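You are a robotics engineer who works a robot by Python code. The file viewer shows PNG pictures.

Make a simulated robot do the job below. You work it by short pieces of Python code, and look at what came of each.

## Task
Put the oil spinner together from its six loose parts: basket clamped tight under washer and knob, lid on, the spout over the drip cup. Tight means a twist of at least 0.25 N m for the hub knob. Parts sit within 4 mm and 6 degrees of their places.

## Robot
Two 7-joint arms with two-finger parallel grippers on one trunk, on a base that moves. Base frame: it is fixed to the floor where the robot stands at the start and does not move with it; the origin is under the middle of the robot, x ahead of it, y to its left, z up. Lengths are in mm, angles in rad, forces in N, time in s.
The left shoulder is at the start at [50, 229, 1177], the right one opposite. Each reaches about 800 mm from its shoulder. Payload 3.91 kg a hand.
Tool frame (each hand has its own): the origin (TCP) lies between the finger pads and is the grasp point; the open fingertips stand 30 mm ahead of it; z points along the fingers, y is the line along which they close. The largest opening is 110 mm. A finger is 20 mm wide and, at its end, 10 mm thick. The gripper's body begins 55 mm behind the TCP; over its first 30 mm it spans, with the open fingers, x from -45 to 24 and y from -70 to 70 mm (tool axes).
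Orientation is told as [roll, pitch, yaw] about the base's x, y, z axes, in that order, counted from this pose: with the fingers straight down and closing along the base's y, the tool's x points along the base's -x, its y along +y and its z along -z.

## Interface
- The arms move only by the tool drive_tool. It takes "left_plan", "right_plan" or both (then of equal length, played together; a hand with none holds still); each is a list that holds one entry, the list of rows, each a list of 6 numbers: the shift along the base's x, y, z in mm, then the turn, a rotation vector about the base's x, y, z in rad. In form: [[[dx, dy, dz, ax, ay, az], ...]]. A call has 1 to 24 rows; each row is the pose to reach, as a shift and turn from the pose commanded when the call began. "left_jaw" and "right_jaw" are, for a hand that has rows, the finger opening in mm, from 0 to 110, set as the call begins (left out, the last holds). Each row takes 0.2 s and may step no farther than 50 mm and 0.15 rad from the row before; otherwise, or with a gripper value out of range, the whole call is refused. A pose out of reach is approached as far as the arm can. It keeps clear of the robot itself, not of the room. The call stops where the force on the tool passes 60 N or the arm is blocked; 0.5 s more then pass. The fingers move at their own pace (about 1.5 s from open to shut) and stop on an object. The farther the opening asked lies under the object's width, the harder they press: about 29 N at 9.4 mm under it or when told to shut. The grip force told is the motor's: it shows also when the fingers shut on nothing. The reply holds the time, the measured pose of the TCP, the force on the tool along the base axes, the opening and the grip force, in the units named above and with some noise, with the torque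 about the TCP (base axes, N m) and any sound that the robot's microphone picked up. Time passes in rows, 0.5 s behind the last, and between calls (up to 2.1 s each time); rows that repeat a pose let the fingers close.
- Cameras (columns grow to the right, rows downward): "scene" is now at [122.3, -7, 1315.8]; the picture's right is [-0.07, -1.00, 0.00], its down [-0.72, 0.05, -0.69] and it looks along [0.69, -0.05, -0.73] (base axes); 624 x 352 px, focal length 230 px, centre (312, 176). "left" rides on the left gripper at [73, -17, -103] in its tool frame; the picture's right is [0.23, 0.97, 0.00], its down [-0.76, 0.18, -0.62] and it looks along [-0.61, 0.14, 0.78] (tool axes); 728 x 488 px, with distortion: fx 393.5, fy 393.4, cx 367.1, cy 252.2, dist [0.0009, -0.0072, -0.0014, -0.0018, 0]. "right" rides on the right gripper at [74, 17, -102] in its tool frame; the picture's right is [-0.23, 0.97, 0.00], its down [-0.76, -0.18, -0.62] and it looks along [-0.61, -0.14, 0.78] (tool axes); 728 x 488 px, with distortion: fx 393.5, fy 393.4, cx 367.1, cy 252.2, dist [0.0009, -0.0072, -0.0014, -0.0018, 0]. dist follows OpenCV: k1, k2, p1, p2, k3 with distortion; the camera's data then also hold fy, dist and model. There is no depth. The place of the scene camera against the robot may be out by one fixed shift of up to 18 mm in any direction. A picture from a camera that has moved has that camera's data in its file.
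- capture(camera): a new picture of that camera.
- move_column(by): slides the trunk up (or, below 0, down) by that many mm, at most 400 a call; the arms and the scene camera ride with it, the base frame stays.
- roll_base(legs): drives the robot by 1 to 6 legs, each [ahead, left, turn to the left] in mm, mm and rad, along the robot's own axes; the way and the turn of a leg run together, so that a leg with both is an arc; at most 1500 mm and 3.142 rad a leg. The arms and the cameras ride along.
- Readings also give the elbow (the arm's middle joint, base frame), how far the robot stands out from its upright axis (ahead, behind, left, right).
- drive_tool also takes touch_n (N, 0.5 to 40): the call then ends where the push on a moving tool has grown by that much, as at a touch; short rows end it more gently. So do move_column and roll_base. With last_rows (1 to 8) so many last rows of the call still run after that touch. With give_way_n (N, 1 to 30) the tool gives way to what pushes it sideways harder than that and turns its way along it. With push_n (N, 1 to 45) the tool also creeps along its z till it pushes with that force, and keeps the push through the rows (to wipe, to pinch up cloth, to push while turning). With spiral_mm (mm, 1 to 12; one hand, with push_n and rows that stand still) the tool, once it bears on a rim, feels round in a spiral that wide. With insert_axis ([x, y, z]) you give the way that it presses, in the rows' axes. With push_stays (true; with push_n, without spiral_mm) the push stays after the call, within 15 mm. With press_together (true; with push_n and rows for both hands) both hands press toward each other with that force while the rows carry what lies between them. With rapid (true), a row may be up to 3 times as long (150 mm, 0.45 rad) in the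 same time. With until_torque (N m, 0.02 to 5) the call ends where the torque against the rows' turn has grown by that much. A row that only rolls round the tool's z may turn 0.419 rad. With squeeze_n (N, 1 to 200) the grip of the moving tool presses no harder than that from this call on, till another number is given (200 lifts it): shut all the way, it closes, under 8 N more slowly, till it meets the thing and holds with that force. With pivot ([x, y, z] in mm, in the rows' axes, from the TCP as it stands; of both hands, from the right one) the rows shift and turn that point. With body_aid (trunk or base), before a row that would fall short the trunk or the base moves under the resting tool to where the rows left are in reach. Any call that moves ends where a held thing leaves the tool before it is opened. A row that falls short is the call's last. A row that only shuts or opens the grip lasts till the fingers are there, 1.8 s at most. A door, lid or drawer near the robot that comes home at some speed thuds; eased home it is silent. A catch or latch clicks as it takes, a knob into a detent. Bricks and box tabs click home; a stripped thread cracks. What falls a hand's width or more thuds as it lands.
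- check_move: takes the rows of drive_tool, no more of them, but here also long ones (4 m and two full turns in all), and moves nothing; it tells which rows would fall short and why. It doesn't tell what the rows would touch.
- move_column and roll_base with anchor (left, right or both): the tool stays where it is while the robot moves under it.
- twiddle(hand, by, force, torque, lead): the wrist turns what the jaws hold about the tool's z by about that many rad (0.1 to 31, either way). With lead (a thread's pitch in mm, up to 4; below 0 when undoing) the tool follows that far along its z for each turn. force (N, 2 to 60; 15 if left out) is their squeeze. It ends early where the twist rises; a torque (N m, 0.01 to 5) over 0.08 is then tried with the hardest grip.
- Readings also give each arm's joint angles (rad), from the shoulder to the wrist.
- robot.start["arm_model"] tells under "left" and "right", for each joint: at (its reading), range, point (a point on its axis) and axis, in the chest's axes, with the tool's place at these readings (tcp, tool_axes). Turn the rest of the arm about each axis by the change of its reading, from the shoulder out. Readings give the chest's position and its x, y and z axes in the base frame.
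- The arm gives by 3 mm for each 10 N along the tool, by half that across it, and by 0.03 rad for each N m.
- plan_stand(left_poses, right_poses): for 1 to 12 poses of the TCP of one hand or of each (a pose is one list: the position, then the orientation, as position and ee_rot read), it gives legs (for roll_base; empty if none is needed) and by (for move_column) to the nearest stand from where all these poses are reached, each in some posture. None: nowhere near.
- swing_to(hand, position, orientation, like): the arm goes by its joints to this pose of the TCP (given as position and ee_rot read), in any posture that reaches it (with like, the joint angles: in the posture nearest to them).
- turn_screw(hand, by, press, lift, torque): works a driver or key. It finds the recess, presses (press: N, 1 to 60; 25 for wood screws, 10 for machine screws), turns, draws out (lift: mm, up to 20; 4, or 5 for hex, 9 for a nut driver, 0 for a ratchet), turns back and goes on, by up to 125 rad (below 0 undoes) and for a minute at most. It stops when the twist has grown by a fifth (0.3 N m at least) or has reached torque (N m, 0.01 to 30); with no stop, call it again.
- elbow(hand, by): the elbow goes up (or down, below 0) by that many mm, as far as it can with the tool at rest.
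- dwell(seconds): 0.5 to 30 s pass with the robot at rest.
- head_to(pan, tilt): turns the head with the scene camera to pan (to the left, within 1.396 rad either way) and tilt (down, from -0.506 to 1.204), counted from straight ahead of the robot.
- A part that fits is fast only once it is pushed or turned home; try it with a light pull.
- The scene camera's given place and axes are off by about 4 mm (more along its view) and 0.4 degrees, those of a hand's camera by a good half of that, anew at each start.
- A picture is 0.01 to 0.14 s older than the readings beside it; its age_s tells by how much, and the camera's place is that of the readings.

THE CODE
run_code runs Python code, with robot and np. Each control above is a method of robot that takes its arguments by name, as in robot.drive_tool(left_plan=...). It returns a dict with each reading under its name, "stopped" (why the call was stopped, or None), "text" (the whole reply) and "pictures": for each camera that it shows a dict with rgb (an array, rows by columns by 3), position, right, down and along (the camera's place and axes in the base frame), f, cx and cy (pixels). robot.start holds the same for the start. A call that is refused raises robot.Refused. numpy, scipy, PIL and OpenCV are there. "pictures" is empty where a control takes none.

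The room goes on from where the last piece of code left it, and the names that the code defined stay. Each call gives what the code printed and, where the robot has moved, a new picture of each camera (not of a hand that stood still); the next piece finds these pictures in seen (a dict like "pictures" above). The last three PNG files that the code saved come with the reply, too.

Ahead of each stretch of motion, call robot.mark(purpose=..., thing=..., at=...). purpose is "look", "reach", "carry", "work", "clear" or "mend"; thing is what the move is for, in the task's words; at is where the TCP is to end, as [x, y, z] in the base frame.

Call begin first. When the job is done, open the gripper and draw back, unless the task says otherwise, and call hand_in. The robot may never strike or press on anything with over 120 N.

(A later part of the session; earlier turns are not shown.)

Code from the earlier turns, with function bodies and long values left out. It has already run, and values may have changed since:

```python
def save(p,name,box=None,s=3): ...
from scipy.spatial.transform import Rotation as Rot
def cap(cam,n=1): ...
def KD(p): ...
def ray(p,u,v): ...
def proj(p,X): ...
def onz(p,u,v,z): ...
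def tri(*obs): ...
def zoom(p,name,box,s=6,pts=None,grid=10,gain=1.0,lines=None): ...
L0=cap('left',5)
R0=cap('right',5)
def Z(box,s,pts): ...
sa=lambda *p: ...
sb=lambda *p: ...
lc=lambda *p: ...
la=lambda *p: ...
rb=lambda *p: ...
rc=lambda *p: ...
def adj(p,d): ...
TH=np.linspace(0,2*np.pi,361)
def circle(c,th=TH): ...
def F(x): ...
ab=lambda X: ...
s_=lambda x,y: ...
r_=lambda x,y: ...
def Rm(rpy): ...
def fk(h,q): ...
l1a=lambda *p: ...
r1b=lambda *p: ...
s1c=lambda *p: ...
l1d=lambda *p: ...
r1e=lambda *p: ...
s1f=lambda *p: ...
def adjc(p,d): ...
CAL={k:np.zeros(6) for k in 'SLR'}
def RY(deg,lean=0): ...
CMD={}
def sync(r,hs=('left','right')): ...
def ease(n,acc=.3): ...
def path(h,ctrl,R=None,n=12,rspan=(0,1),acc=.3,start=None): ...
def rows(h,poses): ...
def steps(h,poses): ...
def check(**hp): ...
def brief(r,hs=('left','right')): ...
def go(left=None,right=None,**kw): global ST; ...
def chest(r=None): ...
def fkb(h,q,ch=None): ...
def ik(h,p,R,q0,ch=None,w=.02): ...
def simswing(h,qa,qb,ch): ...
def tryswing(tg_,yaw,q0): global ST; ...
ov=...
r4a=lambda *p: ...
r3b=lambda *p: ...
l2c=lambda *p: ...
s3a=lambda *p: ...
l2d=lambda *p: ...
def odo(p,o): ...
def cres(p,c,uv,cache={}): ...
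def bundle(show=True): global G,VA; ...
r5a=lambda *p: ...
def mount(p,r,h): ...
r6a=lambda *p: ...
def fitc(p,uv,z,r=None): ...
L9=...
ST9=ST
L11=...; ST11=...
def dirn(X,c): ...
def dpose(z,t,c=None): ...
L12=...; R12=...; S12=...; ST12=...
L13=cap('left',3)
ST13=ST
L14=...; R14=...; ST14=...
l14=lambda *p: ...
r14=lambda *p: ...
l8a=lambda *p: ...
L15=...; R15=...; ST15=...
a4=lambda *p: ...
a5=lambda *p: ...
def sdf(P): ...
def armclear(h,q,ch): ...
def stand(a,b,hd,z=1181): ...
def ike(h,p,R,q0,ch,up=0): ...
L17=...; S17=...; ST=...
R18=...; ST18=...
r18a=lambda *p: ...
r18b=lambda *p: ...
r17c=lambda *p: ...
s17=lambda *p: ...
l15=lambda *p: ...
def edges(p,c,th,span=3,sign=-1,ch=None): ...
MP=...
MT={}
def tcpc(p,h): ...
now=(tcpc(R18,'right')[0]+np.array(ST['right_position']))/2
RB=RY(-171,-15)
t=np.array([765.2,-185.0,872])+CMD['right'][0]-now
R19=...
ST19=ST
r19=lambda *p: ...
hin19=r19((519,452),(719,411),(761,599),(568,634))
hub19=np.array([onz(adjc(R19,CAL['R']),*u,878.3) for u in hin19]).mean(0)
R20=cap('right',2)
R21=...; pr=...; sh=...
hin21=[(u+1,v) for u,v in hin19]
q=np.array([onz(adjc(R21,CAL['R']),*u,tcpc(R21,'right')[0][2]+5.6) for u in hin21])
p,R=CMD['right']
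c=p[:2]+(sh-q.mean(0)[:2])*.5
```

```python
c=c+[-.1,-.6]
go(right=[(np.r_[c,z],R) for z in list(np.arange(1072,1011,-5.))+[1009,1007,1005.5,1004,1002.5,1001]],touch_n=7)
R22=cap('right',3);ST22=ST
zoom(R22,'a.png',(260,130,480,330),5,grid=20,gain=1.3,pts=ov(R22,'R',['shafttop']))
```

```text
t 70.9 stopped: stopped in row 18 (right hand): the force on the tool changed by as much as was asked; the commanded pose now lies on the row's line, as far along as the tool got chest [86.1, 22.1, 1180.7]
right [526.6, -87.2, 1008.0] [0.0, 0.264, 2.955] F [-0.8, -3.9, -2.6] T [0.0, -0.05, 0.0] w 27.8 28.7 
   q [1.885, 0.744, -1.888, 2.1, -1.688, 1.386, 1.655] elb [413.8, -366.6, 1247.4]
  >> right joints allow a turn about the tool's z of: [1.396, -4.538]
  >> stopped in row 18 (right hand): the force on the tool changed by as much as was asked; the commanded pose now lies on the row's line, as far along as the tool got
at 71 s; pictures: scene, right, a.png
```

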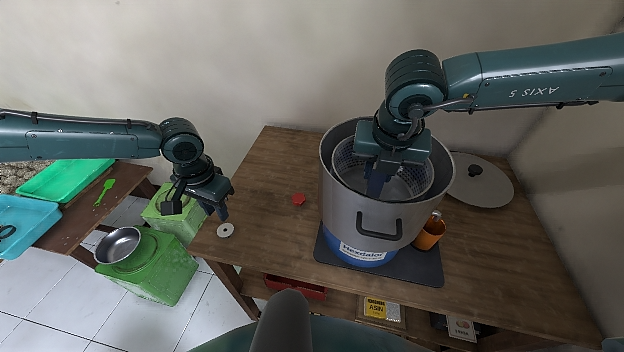

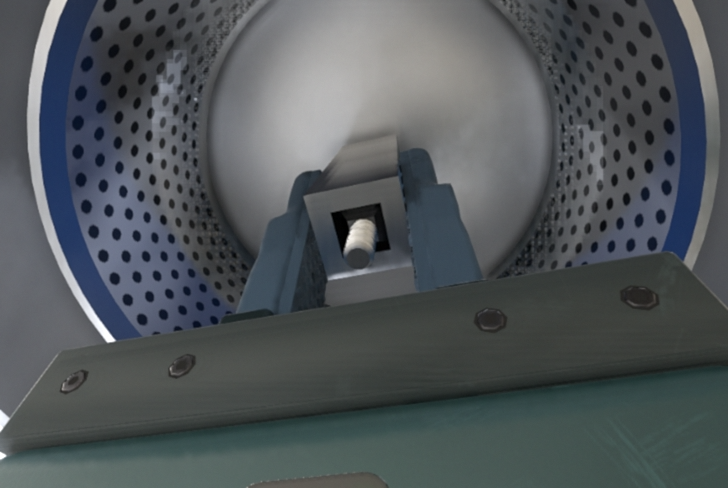

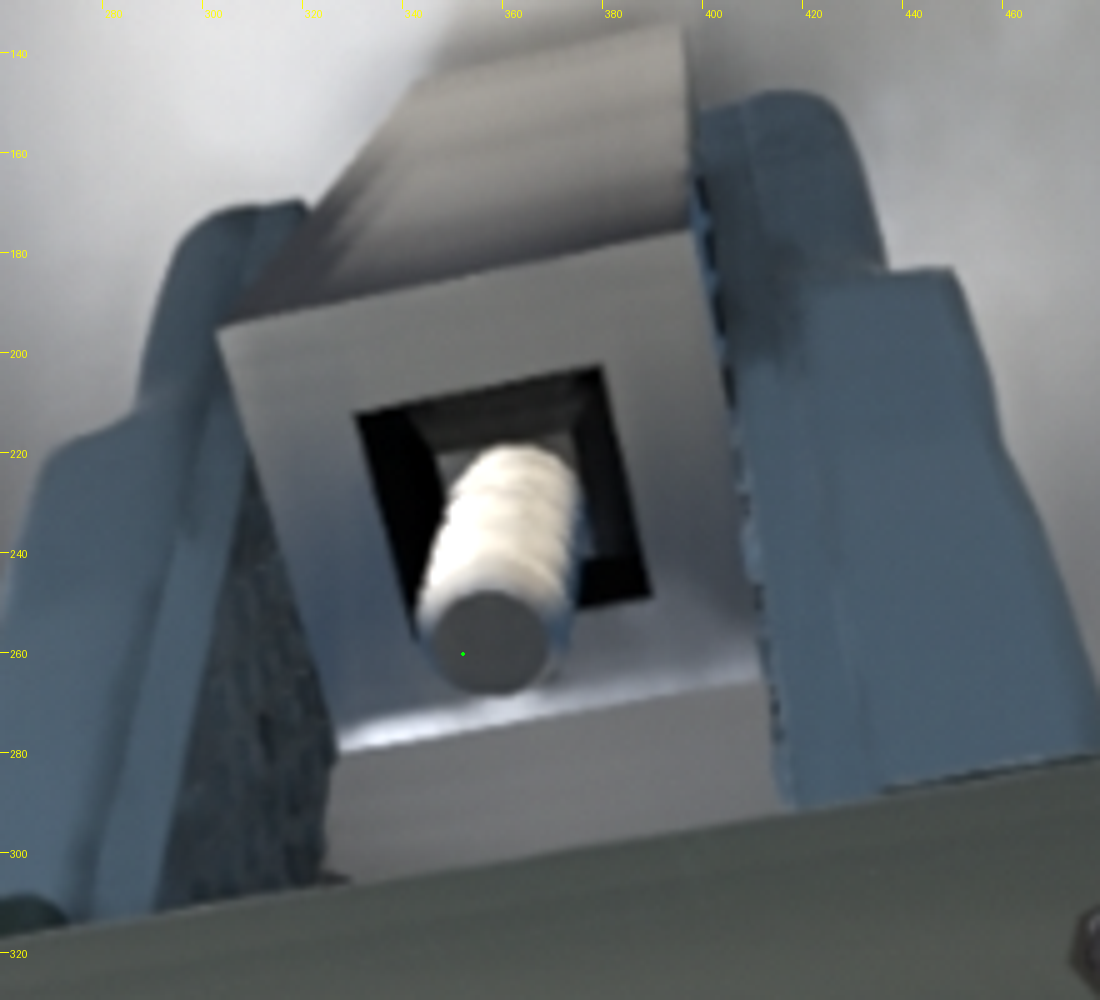

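```python
p,R=CMD['right'];RL=RY(-198,-20)
pr=[(p+[0,-.5,-.5],R)]*2+path('right',[p+[0,0,60],p+[0,0,105],[640,-300,1115],[726,-450,1050],[726,-450,930]],RL,n=19,acc=.25,rspan=(.2,1))
nowl=(tcpc(L17,'left')[0]+np.array(ST['left_position']))/2;print(tcpc(L17,'left')[0],ST['left_position'],CMD['left'][0])
tw=np.r_[G['washer'][:2],811.3]+CMD['left'][0]-nowl
pl=[CMD['left']]*11+path('left',[tw+[0,0,35],tw],RY(-20.4),n=10)
print([armclear('right',ike('right',p,R,ST['right_joint angles'],chest(),15)[0],chest()) for p,R in pr[5::3]])
if check(left=pl,right=pr):
    robot.mark(purpose="clear",thing="basket",at=[726,-450,930])
    go(right=pr[:11],right_jaw=55) if False else None
    go(left=pl,right=pr,left_jaw=58,right_jaw=55)
    L23=cap('left',3);R23=cap('right',3);S23=cap('scene',3);ST23=ST
    zoom(L23,'a.png',(240,70,500,280),5,grid=20,gain=1.2,pts=ov(L23,'L',['washer']))
    zoom(S23,'b.png',(300,100,480,260),6,pts=ov(S23,'S',['shafttop']),grid=20,gain=1.4)
```

```text
[511.75 262.28 885.65] [512.1, 260.4, 886.0] [510.6 261.3 886.3]
[{'fore': 137, 'elb': 105, 'up': 123, 'fl': 121, 'body': 86, 'cam': 150}, {'fore': 77, 'elb': 45, 'up': 63, 'fl': 134, 'body': 112, 'cam': 174}, {'fore': 47, 'elb': 15, 'up': 33, 'fl': 151, 'body': 112, 'cam': 223}, {'fore': 51, 'elb': 19, 'up': 37, 'fl': 158, 'body': 124, 'cam': 149}, {'fore': 64, 'elb': 32, 'up': 50, 'fl': 118, 'body': 83, 'cam': 107}, {'fore': 69, 'elb': 37, 'up': 55, 'fl': 116, 'body': 81, 'cam': 104}]
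left max step (np.float64(10.7), 0.0)
right max step (np.float64(42.7), 0.013)
every row is in reach
t 76.7 stopped: None chest [86.0, 22.5, 1181.4]
left [512.6, 263.1, 810.7] [0.003, 0.003, -0.356] F [-0.5, 0.2, -1.0] T [-0.01, -0.03, 0.04] w 58.0 0.1 
   q [1.539, 0.637, -2.119, 1.663, 1.482, -1.014, 0.59] elb [349.0, 454.8, 1161.6]
right [725.2, -450.0, 928.5] [0.001, 0.351, 2.835] F [0.5, 0.2, -0.8] T [0.01, -0.01, 0.02] w 55.0 0.1 
   q [1.587, 1.005, -1.888, 0.974, -1.538, 1.0, 0.426] elb [369.5, -426.8, 1179.1]
  >> left joints allow a turn about the tool's z of: [3.491, -2.443]
  >> right joints allow a turn about the tool's z of: [2.443, -3.316]
at 77 s; pictures: scene, right, left, a.png, b.png
```

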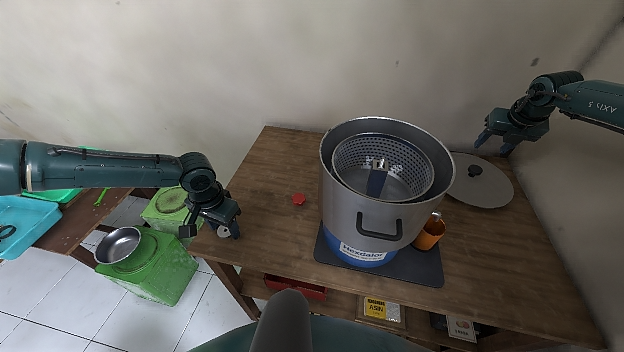

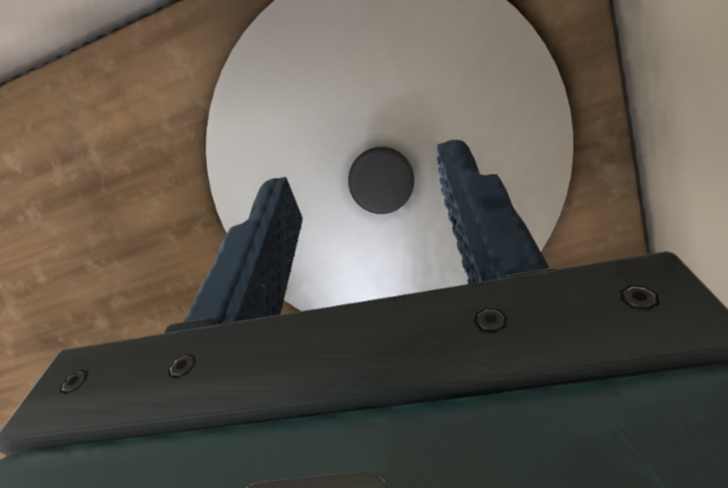

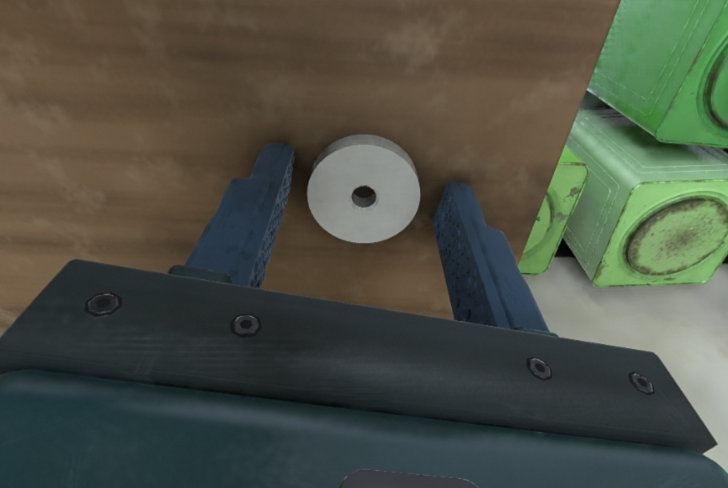

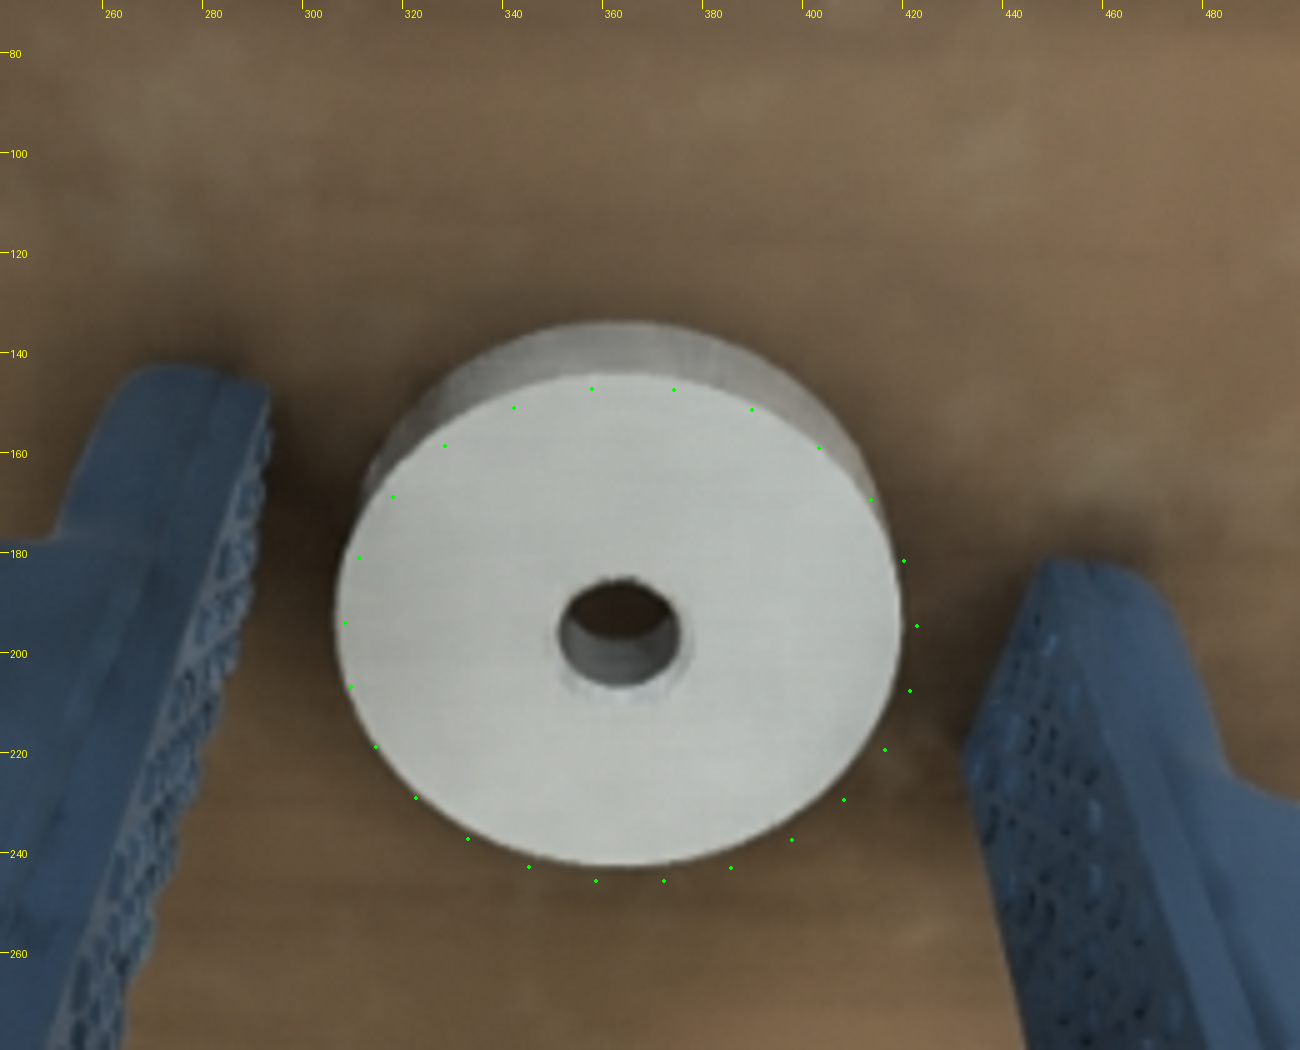

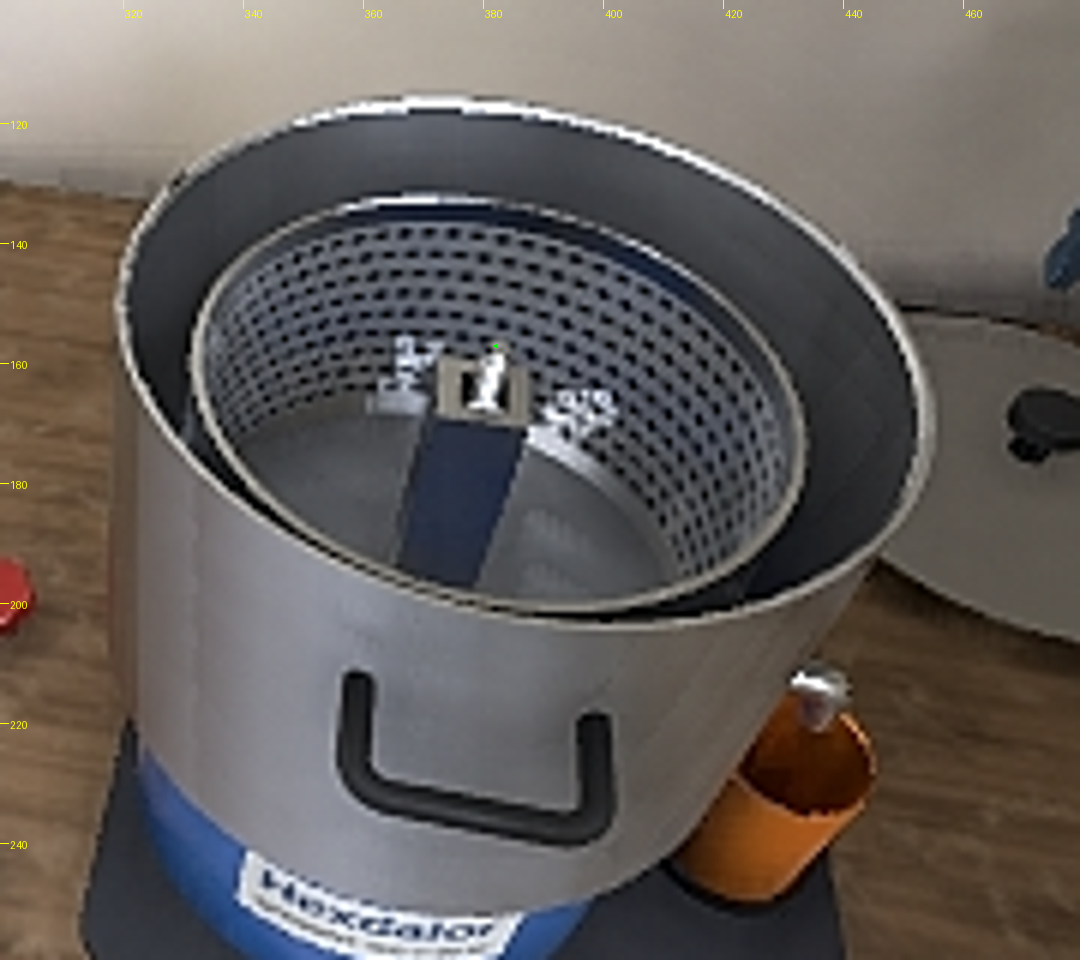

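```python
p,R=CMD['left'];p=p+[-1.0,-.3,0]
robot.mark(purpose="reach",thing="washer",at=[float(v) for v in p])
go(left=[(p,R)]*3,left_jaw=0,squeeze_n=200)
L24=cap('left',2);ST24=ST
if 38<ST['left_grip_width']<44 and ST['left_gripper_force']>10:
    sh=np.array([529.4,-87.2])
    pl=path('left',[p+[0,0,80],[520,190,1135],[*sh,1135],[*sh,1128]],n=17,acc=.25)
    print([(round(np.linalg.norm(c[:2]-sh)),round(c[2]-32)) for c,_ in pl])
    if check(left=pl+[(np.r_[sh,1044],R)]):
        robot.mark(purpose="carry",thing="washer",at=[529.4,-87.2,1046])
        go(left=pl)
        L25=cap('left',4);S25=cap('scene',3);ST25=ST
        zoom(L25,'a.png',(280,60,460,260),6,grid=20,gain=1.2,pts=ov(L25,'L',['shafttop']))
        zoom(L24,'b.png',(280,60,460,260),6,grid=20,gain=1.2)
```

```text
t 77.8 stopped: None chest [86.0, 22.5, 1181.4]
left [509.4, 262.8, 811.7] [0.003, 0.003, -0.356] F [-0.2, -0.9, 0.0] T [-0.03, 0.02, 0.0] w 39.8 28.6 
   q [1.539, 0.639, -2.119, 1.669, 1.477, -1.014, 0.595] elb [349.0, 454.8, 1161.6]
  >> left_mean force: [-0.2, -0.2, 0.3]
  >> right_mean force: [-0.04, -0.15, -0.24]
  >> left joints allow a turn about the tool's z of: [3.491, -2.443]
[(350, 785), (350, 801), (348, 828), (342, 865), (333, 909), (322, 953), (309, 996), (288, 1036), (257, 1069), (218, 1090), (174, 1101), (129, 1103), (84, 1103), (47, 1102), (20, 1100), (4, 1098), (0, 1096)]
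left max step (np.float64(84.0), 0.0)
every row is in reach
t 81.5 stopped: None chest [86.1, 22.5, 1181.4]
left [531.8, -85.9, 1127.9] [0.003, 0.003, -0.356] F [-0.4, -0.2, -0.1] T [-0.02, 0.0, -0.03] w 39.5 28.8 
   q [2.014, -0.311, -1.724, 0.948, 2.08, -1.595, 0.763] elb [382.7, 172.8, 1300.9]
  >> left joints allow a turn about the tool's z of: [3.84, -2.269]
at 82 s; pictures: scene, left, a.png, b.png
```

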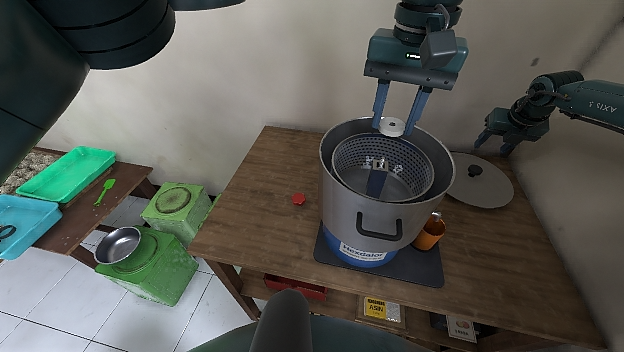

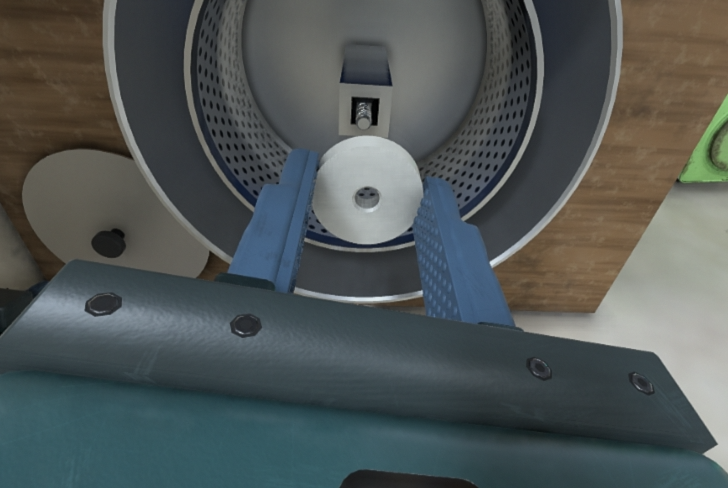

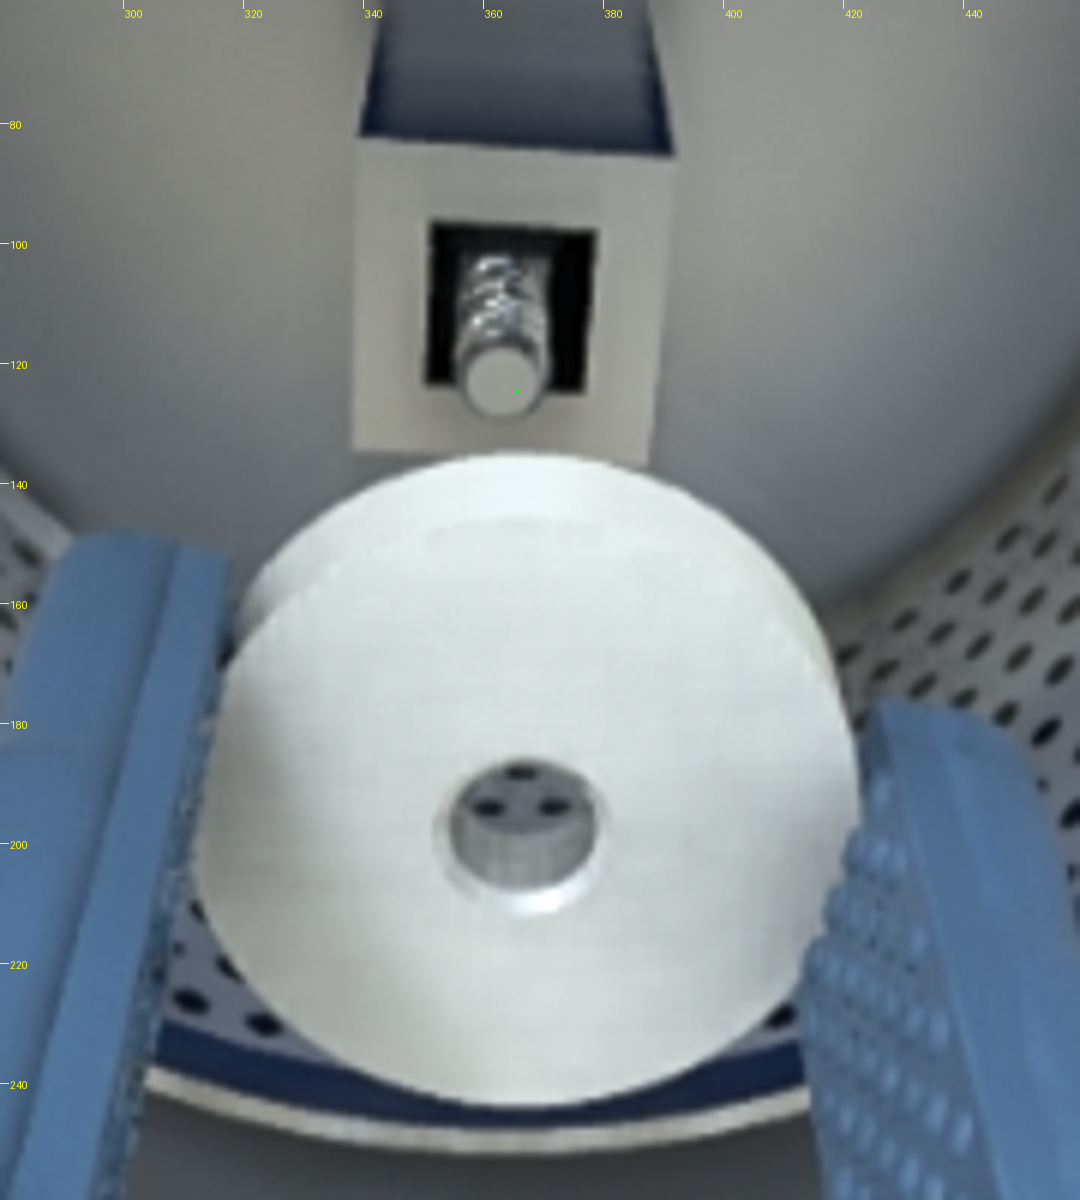

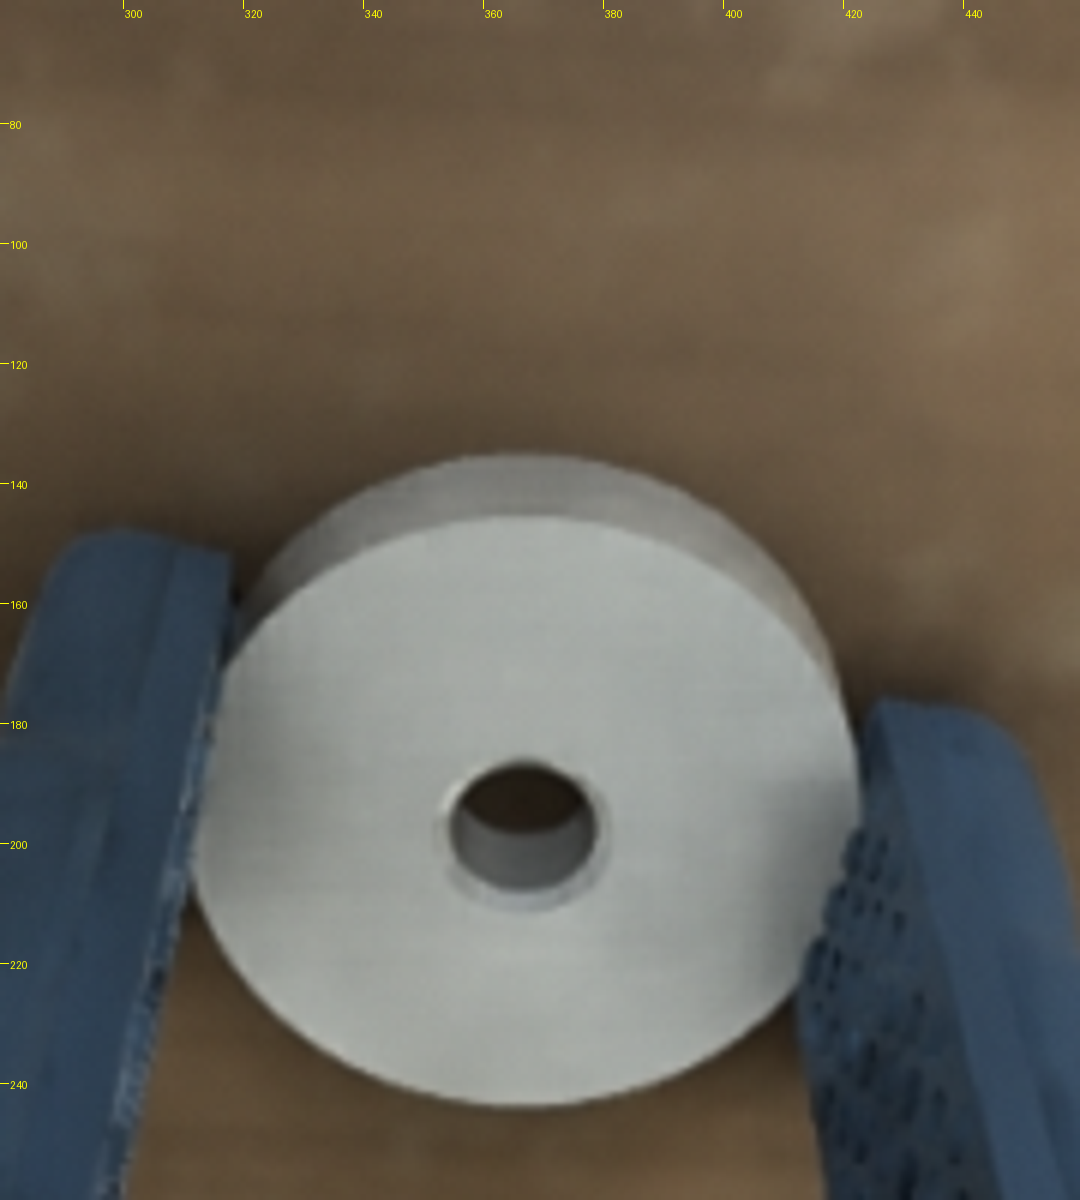

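```python
l25=lambda *p:Z((280,60),6,p);La=adjc(L25,CAL['L'])
tc=tcpc(L25,'left')[0];print(tc,tcpc(L24,'left')[0],tcpc(L23,'left')[0])
wuv=l25((192,850),(225,955),(320,1050),(420,1092),(520,1107),(640,1090),(740,1040),(790,990),(860,810),(830,690),(740,578),(520,516),(380,540),(270,615))
for dz in (23,24,25): print(dz,fitc(La,wuv,tc[2]-dz),onz(La,*l25((523,835))[0],tc[2]-dz))
st=onz(La,*l25((502,382))[0],1034);print('stud',st)
q=np.array([onz(La,*u,1014) for u in l25((358,136),(676,158),(647,464),(352,449))]);print(q.mean(0),[(dirn(q[(i+1)%4],q[i]),np.linalg.norm(q[(i+1)%4]-q[i]).round(1)) for i in range(4)])
wc=fitc(La,wuv,tc[2]-24)[0];d=st[:2]-wc[:2];print('shift',d)
p,R=CMD['left'];cw=p[:2]+d
if np.linalg.norm(d)<5:
    go(left=path('left',[np.r_[cw,1100],np.r_[cw,1071]],n=5))
    go(left=[(np.r_[cw,z],R) for z in (1068,1065,1062,1058,1054,1050,1047.5,1046,1044.5,1043)],touch_n=4)
    L26=cap('left',3);ST26=ST
    zoom(L26,'a.png',(280,60,460,260),6,grid=20,gain=1.2,pts=np.vstack([ov(L26,'L',['shafttop']),wuv]))
```

```text
[ 529.99  -86.9  1128.1 ] [509.29 262.2  811.91] [510.48 263.22 810.54]
23 (array([530.61, -86.53,  20.96]), np.float64(0.35)) [ 530.42  -86.54 1105.1 ]
24 (array([531.21, -86.6 ,  21.13]), np.float64(0.35)) [ 531.02  -86.61 1104.1 ]
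25 (array([531.8 , -86.67,  21.29]), np.float64(0.35)) [ 531.61  -86.68 1103.1 ]
stud [ 528.35  -87.8  1034.  ]
[ 529.01  -87.36 1014.  ] [(79.2, np.float64(28.0)), (-10.5, np.float64(28.0)), (-100.1, np.float64(28.2)), (169.2, np.float64(28.4))]
shift [-2.85 -1.21]
t 82.9 stopped: None chest [87.1, 22.9, 1179.1]
left [526.1, -88.1, 1070.1] [0.003, 0.003, -0.356] F [-0.3, -0.2, 0.1] T [-0.01, 0.0, -0.04] w 39.5 28.8 
   q [1.944, -0.295, -1.799, 1.052, 2.049, -1.475, 0.812] elb [397.4, 180.3, 1281.7]
  >> left joints allow a turn about the tool's z of: [3.84, -2.269]
t 85.2 stopped: stopped in row 9 (left hand): the force on the tool changed by as much as was asked; the commanded pose now lies on the row's line, as far along as the tool got chest [87.1, 22.9, 1179.1]
left [526.8, -87.0, 1049.0] [0.003, 0.003, -0.356] F [0.8, 0.5, 0.2] T [0.0, -0.03, 0.0] w 39.2 28.3 
   q [1.902, -0.295, -1.817, 1.072, 2.016, -1.44, 0.827] elb [397.7, 180.8, 1270.5]
  >> left joints allow a turn about the tool's z of: [3.84, -2.269]
  >> stopped in row 9 (left hand): the force on the tool changed by as much as was asked; the commanded pose now lies on the row's line, as far along as the tool got
at 85 s; pictures: scene, left, a.png
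```

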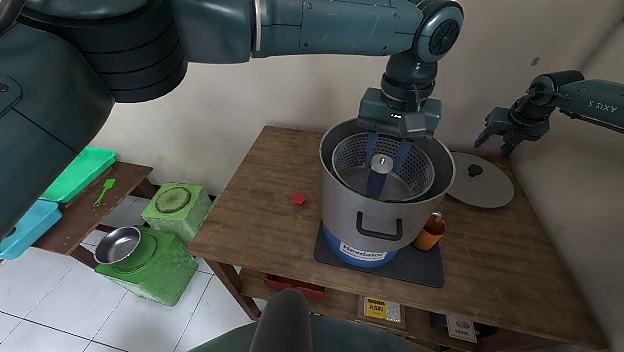

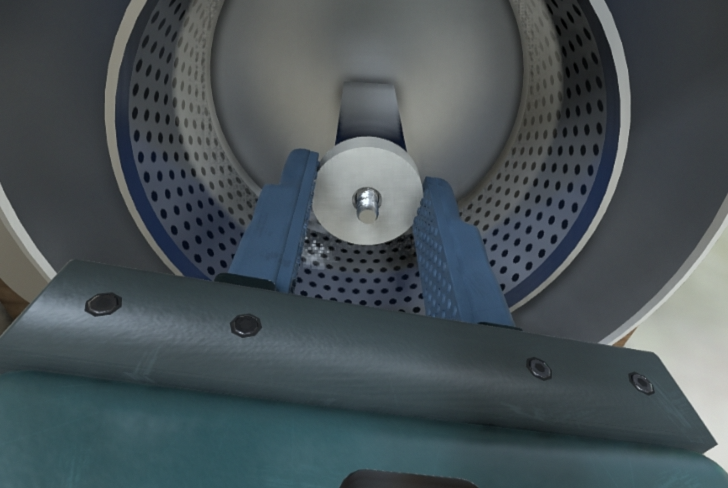

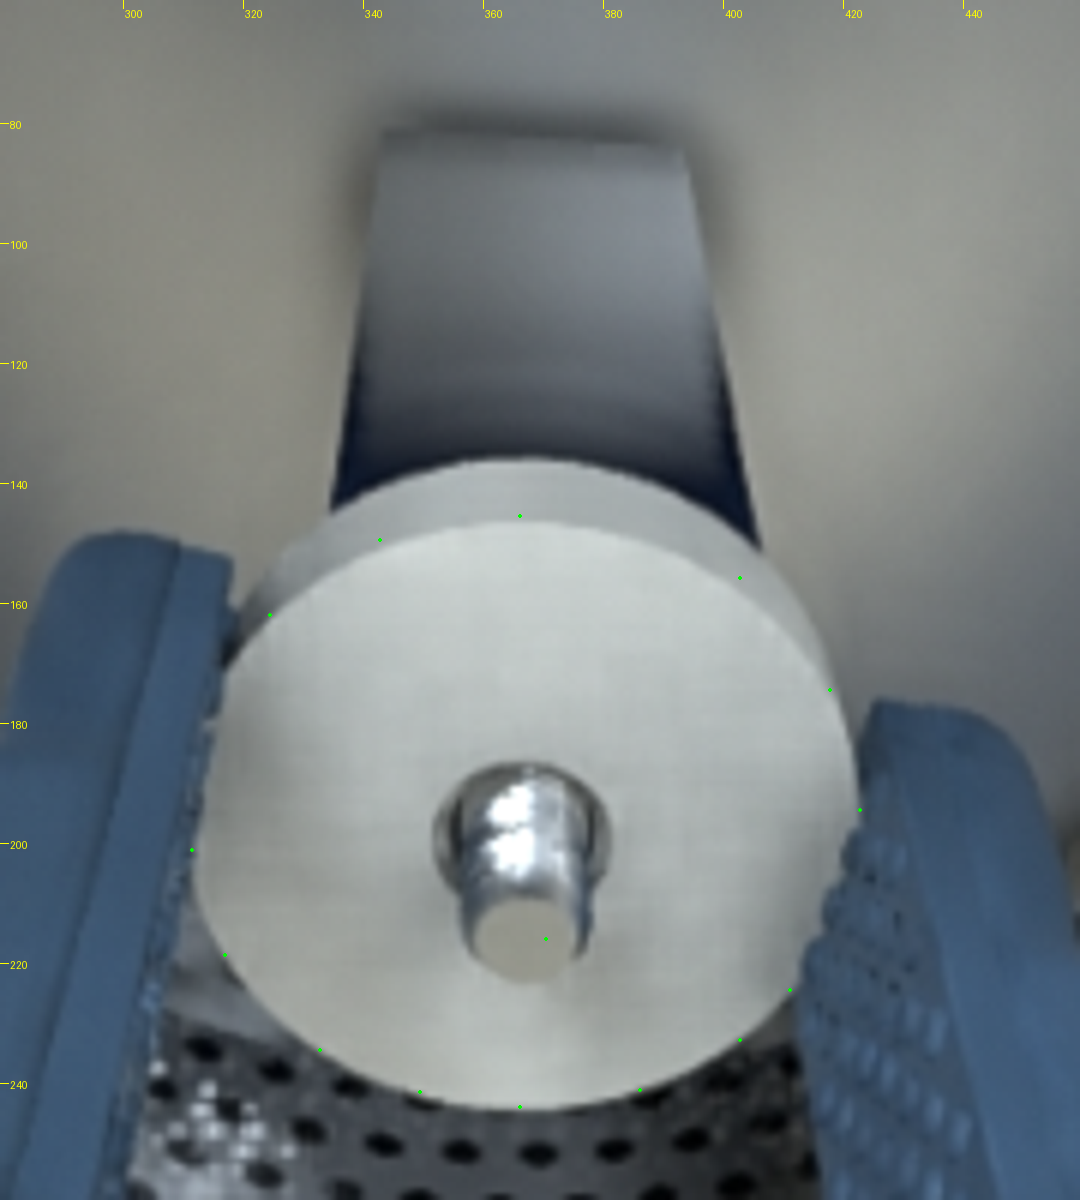

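```python
print(tcpc(L26,'left')[0],cw)
def lobes(p,c,z,n=72,r0=17,span=6):
    th=np.arange(n)*2*np.pi/n;uv=edges(p,[c[0],c[1],z,r0],th,span=span,ch=[1,-1.2,0])
    X=np.array([onz(p,u,v,z)[:2] for u,v in uv])-c[:2];rr=np.linalg.norm(X,axis=1)
    M=np.c_[np.ones(n),np.cos(th),np.sin(th),np.cos(6*th),np.sin(6*th)];s=np.linalg.lstsq(M,rr,rcond=None)[0]
    return dict(r=s[0].round(2),c=c[:2]+s[1:3],amp=np.hypot(*s[3:]).round(2),lobe=(np.degrees(np.arctan2(s[4],s[3]))/6).round(1)),uv
for k in ('L0','L1','R4','R3'): print(k,lobes(VA[k],G['knob'],799)[0])
zoom(S17,'a.png',(280,180,320,215),24,grid=10,gain=1.6)
zoom(S12,'b.png',(255,188,295,223),24,grid=10,gain=1.6)
zoom(R18,'c.png',(35,305,125,365),12,grid=10,gain=1.4)
```

```text
[ 527.16  -88.1  1047.85] [526.55 -88.41]
L0 {'r': np.float64(20.25), 'c': array([611.99,  81.91]), 'amp': np.float64(0.98), 'lobe': np.float64(22.8)}
L1 {'r': np.float64(19.8), 'c': array([612.42,  82.01]), 'amp': np.float64(1.11), 'lobe': np.float64(21.4)}
R4 {'r': np.float64(20.68), 'c': array([611.52,  82.3 ]), 'amp': np.float64(1.03), 'lobe': np.float64(21.1)}
R3 {'r': np.float64(20.63), 'c': array([611.62,  82.49]), 'amp': np.float64(0.81), 'lobe': np.float64(21.4)}
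at 85 s; pictures: a.png, b.png, c.png
```

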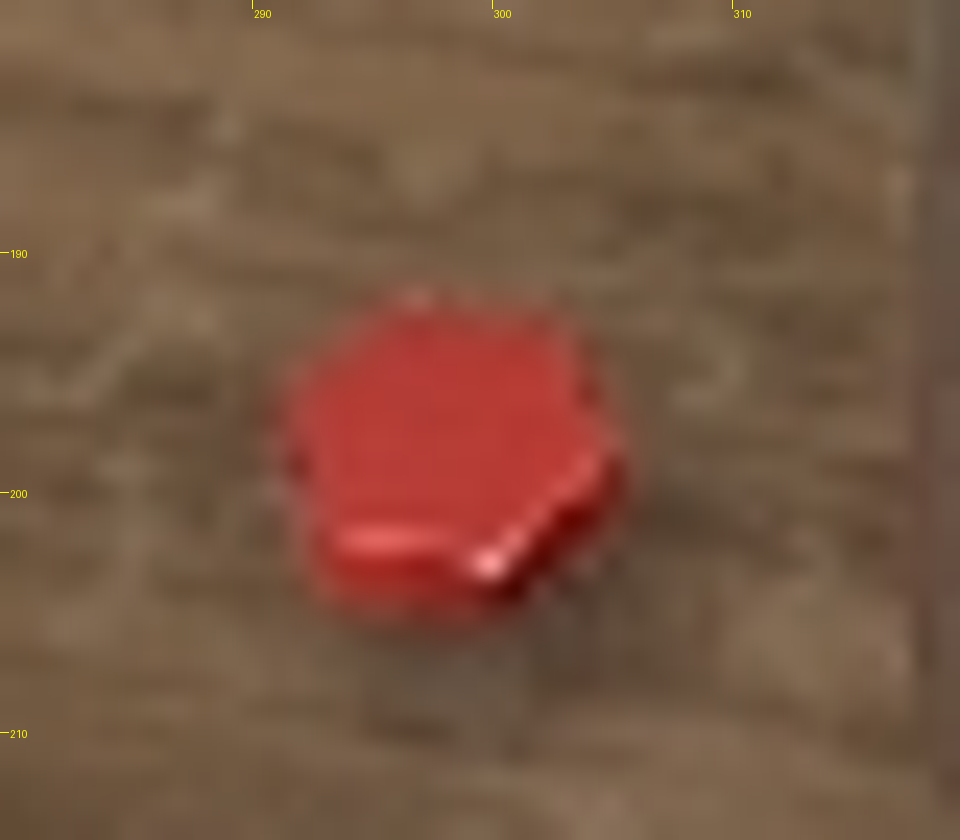

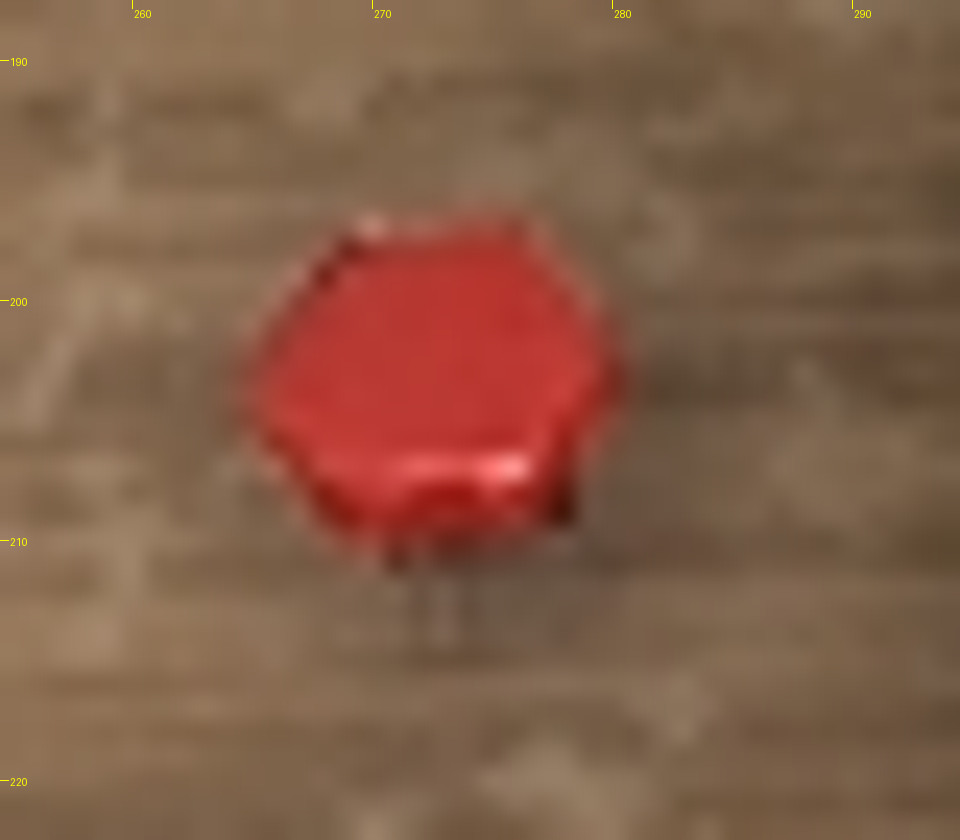

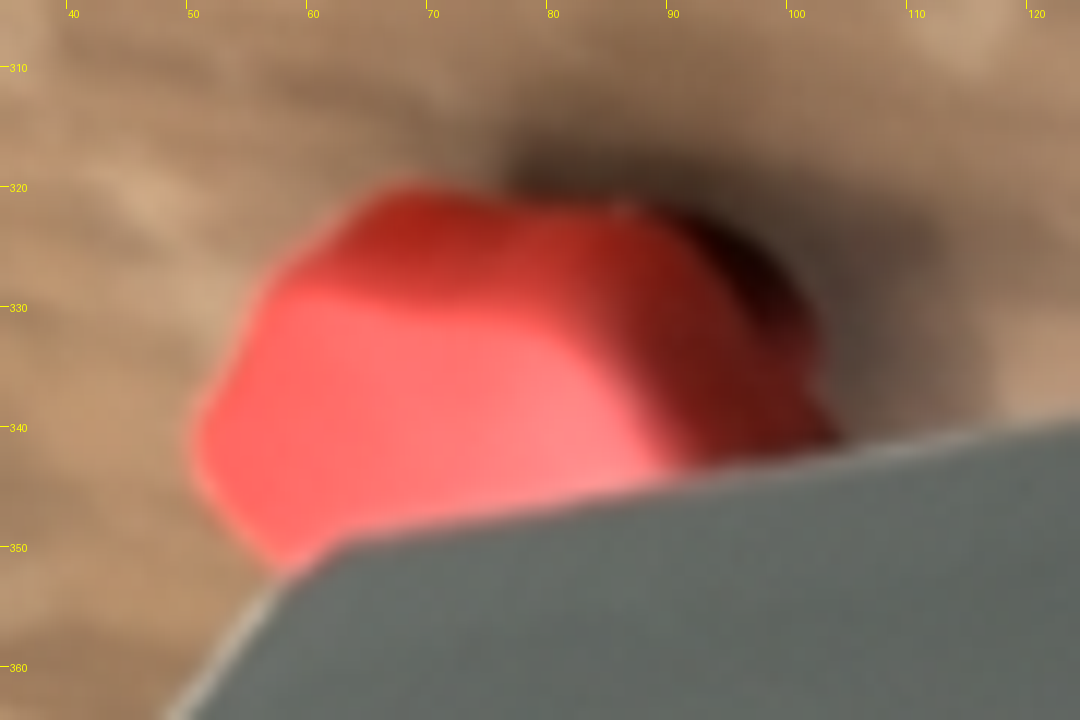

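```python
p,R=CMD['left'];kc=np.array([612.0,82.2]);RK=RY(-98.7)
pl=[(p,R)]+path('left',[p+[0,0,55],[560,0,1115],[625,110,1095],[*(kc+[3,7]),960],[*kc,865]],RK,n=19,acc=.25,rspan=(.07,.8))
print([armclear('left',ike('left',p,R,ST['left_joint angles'],chest(),40)[0],chest()) for p,R in pl[5::2]])
print([int(sdf(p+R.apply([[x,y,-30] for x in(-10,10) for y in (-40,40)])).min()) for p,R in pl])
if check(left=pl+[(np.r_[kc,816],RK)]) and steps('left',pl)[1]<.15:
    robot.mark(purpose="clear",thing="washer",at=[float(p[0]),float(p[1]),1100])
    go(left=pl[:1],left_jaw=58)
    robot.mark(purpose="reach",thing="hub knob",at=[612,82,816])
    go(left=pl[1:])
    L27=cap('left',3);S27=cap('scene',3);ST27=ST
    lb,uv=lobes(adjc(L27,CAL['L']),kc,799);print(lb,tcpc(L27,'left')[0])
    zoom(L27,'a.png',(280,60,460,260),6,grid=20,gain=1.2,pts=uv)
```

```text
[{'fore': 211, 'elb': 251, 'up': 269, 'fl': 144, 'body': 117, 'cam': 150}, {'fore': 215, 'elb': 281, 'up': 299, 'fl': 133, 'body': 118, 'cam': 154}, {'fore': 214, 'elb': 300, 'up': 317, 'fl': 134, 'body': 107, 'cam': 173}, {'fore': 177, 'elb': 297, 'up': 314, 'fl': 106, 'body': 68, 'cam': 166}, {'fore': 117, 'elb': 276, 'up': 294, 'fl': 57, 'body': 34, 'cam': 139}, {'fore': 65, 'elb': 253, 'up': 271, 'fl': 38, 'body': 28, 'cam': 127}, {'fore': 41, 'elb': 236, 'up': 254, 'fl': 34, 'body': 24, 'cam': 123}, {'fore': 37, 'elb': 230, 'up': 248, 'fl': 33, 'body': 23, 'cam': 122}]
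[69, 69, 68, 65, 56, 40, 34, 42, 30, 34, 52, 63, 64, 64, 63, 60, 58, 56, 55, 55]
left max step (np.float64(49.0), 0.131)
every row is in reach
t 86.0 stopped: None chest [87.1, 22.9, 1179.1]
left [526.8, -87.0, 1049.0] [0.003, 0.003, -0.356] F [-0.5, -1.0, -0.1] T [0.01, 0.0, 0.02] w 58.7 0.2 
   q [1.902, -0.295, -1.817, 1.073, 2.016, -1.44, 0.827] elb [397.7, 180.8, 1270.5]
  >> left_mean force: [0.15, -0.34, 0.07]
  >> right_mean force: [0.06, 0.23, 0.21]
  >> left joints allow a turn about the tool's z of: [3.84, -2.269]
t 90.4 stopped: None chest [85.3, 24.3, 1181.1]
left [613.1, 81.3, 863.1] [-0.001, -0.001, -1.723] F [0.0, 0.5, 0.8] T [0.0, 0.02, -0.02] w 58.7 0.1 
   q [1.487, 0.047, -1.899, 1.045, 1.672, -1.243, -0.845] elb [417.3, 291.0, 1150.2]
  >> left joints allow a turn about the tool's z of: [2.094, -3.84]
{'r': np.float64(20.46), 'c': array([611.33,  81.11]), 'amp': np.float64(0.93), 'lobe': np.float64(20.9)} [611.71  80.   864.25]
at 90 s; pictures: scene, left, a.png
```

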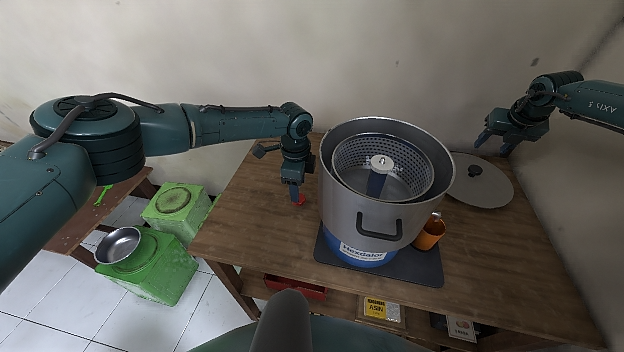

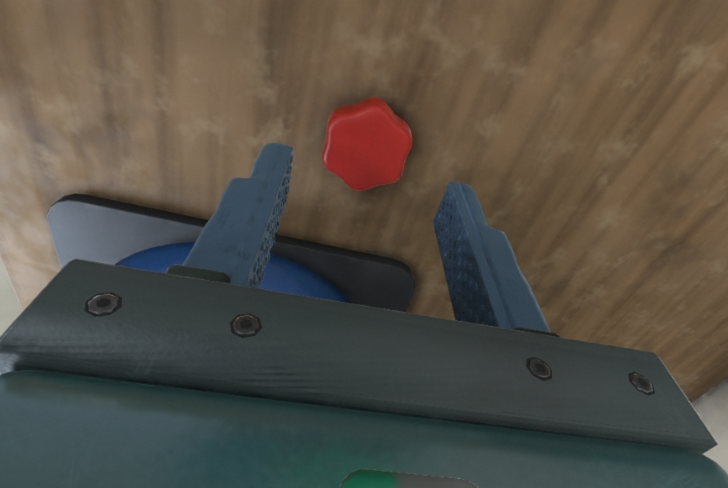

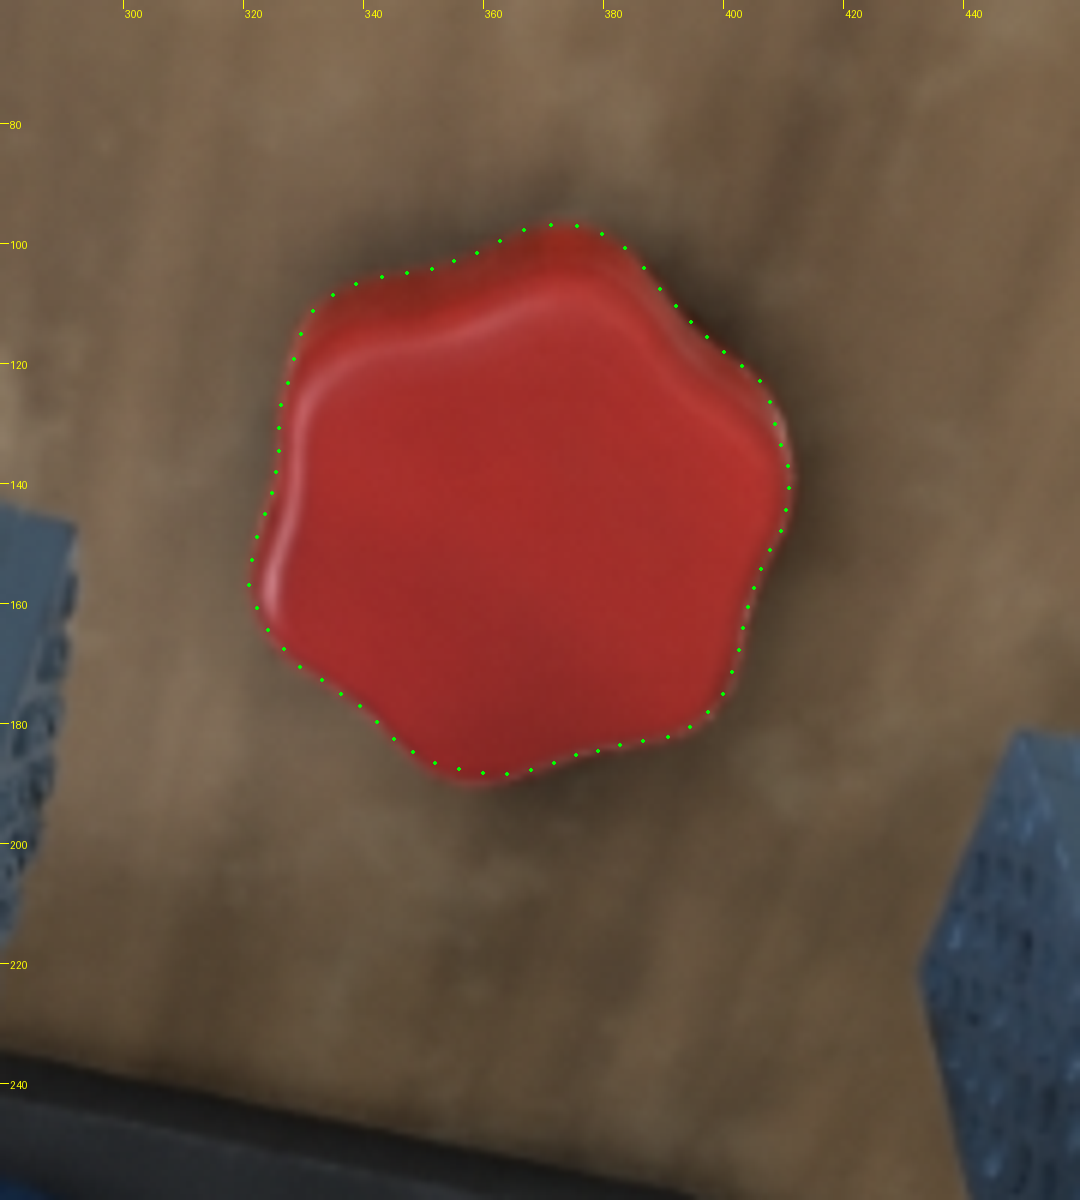

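```python
p,R=CMD['left']
d=lobes(adjc(L27,CAL['L']),kc,795.5,r0=20)[0]['c']-tcpc(L27,'left')[0][:2];print(d)
t=np.r_[p[:2]+d,816.5]
go(left=path('left',[t],RY(-99),n=5))
L28=cap('left',3);ST28=ST
for z in (794,796,798):
    print(z,[lobes(q,kc,z,r0=20)[0]['c'] for q in (VA['L1'],VA['R4'],VA['L8'],adjc(L27,CAL['L']),adjc(L28,CAL['L']))])
print(tcpc(L28,'left')[0])
La=adjc(L28,CAL['L']);tc,Rc=tcpc(L28,'left');w=ST['left_grip_width']
zoom(L28,'a.png',(250,80,490,280),5.5,grid=20,gain=1.3,pts=np.vstack([lobes(La,kc,796,r0=20)[1],proj(La,tc+np.array([[x,y,30] for x in(-10,10) for y in (-w/2,w/2)]+[[0,0,15]])@Rc.T)]))
```

```text
[-0.3  -0.49]
t 91.7 stopped: None chest [85.2, 24.3, 1181.1]
left [611.5, 80.5, 815.6] [-0.003, -0.003, -1.723] F [-0.2, 0.8, -0.2] T [0.01, 0.03, -0.05] w 58.7 0.0 
   q [1.386, 0.009, -1.913, 0.946, 1.623, -1.185, -0.881] elb [411.3, 274.6, 1116.1]
  >> left joints allow a turn about the tool's z of: [2.094, -3.84]
794 [array([613.29,  81.74]), array([612.76,  80.44]), array([612.17,  81.11]), array([611.44,  78.93]), array([612.59,  79.27])]
796 [array([612.93,  81.84]), array([612.27,  81.23]), array([613.04,  82.14]), array([611.4 ,  79.74]), array([612.44,  79.74])]
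798 [array([612.59,  81.96]), array([611.74,  81.99]), array([613.92,  83.11]), array([611.35,  80.57]), array([612.34,  80.85])]
[611.5   80.3  816.17]
at 92 s; pictures: scene, left, a.png
```

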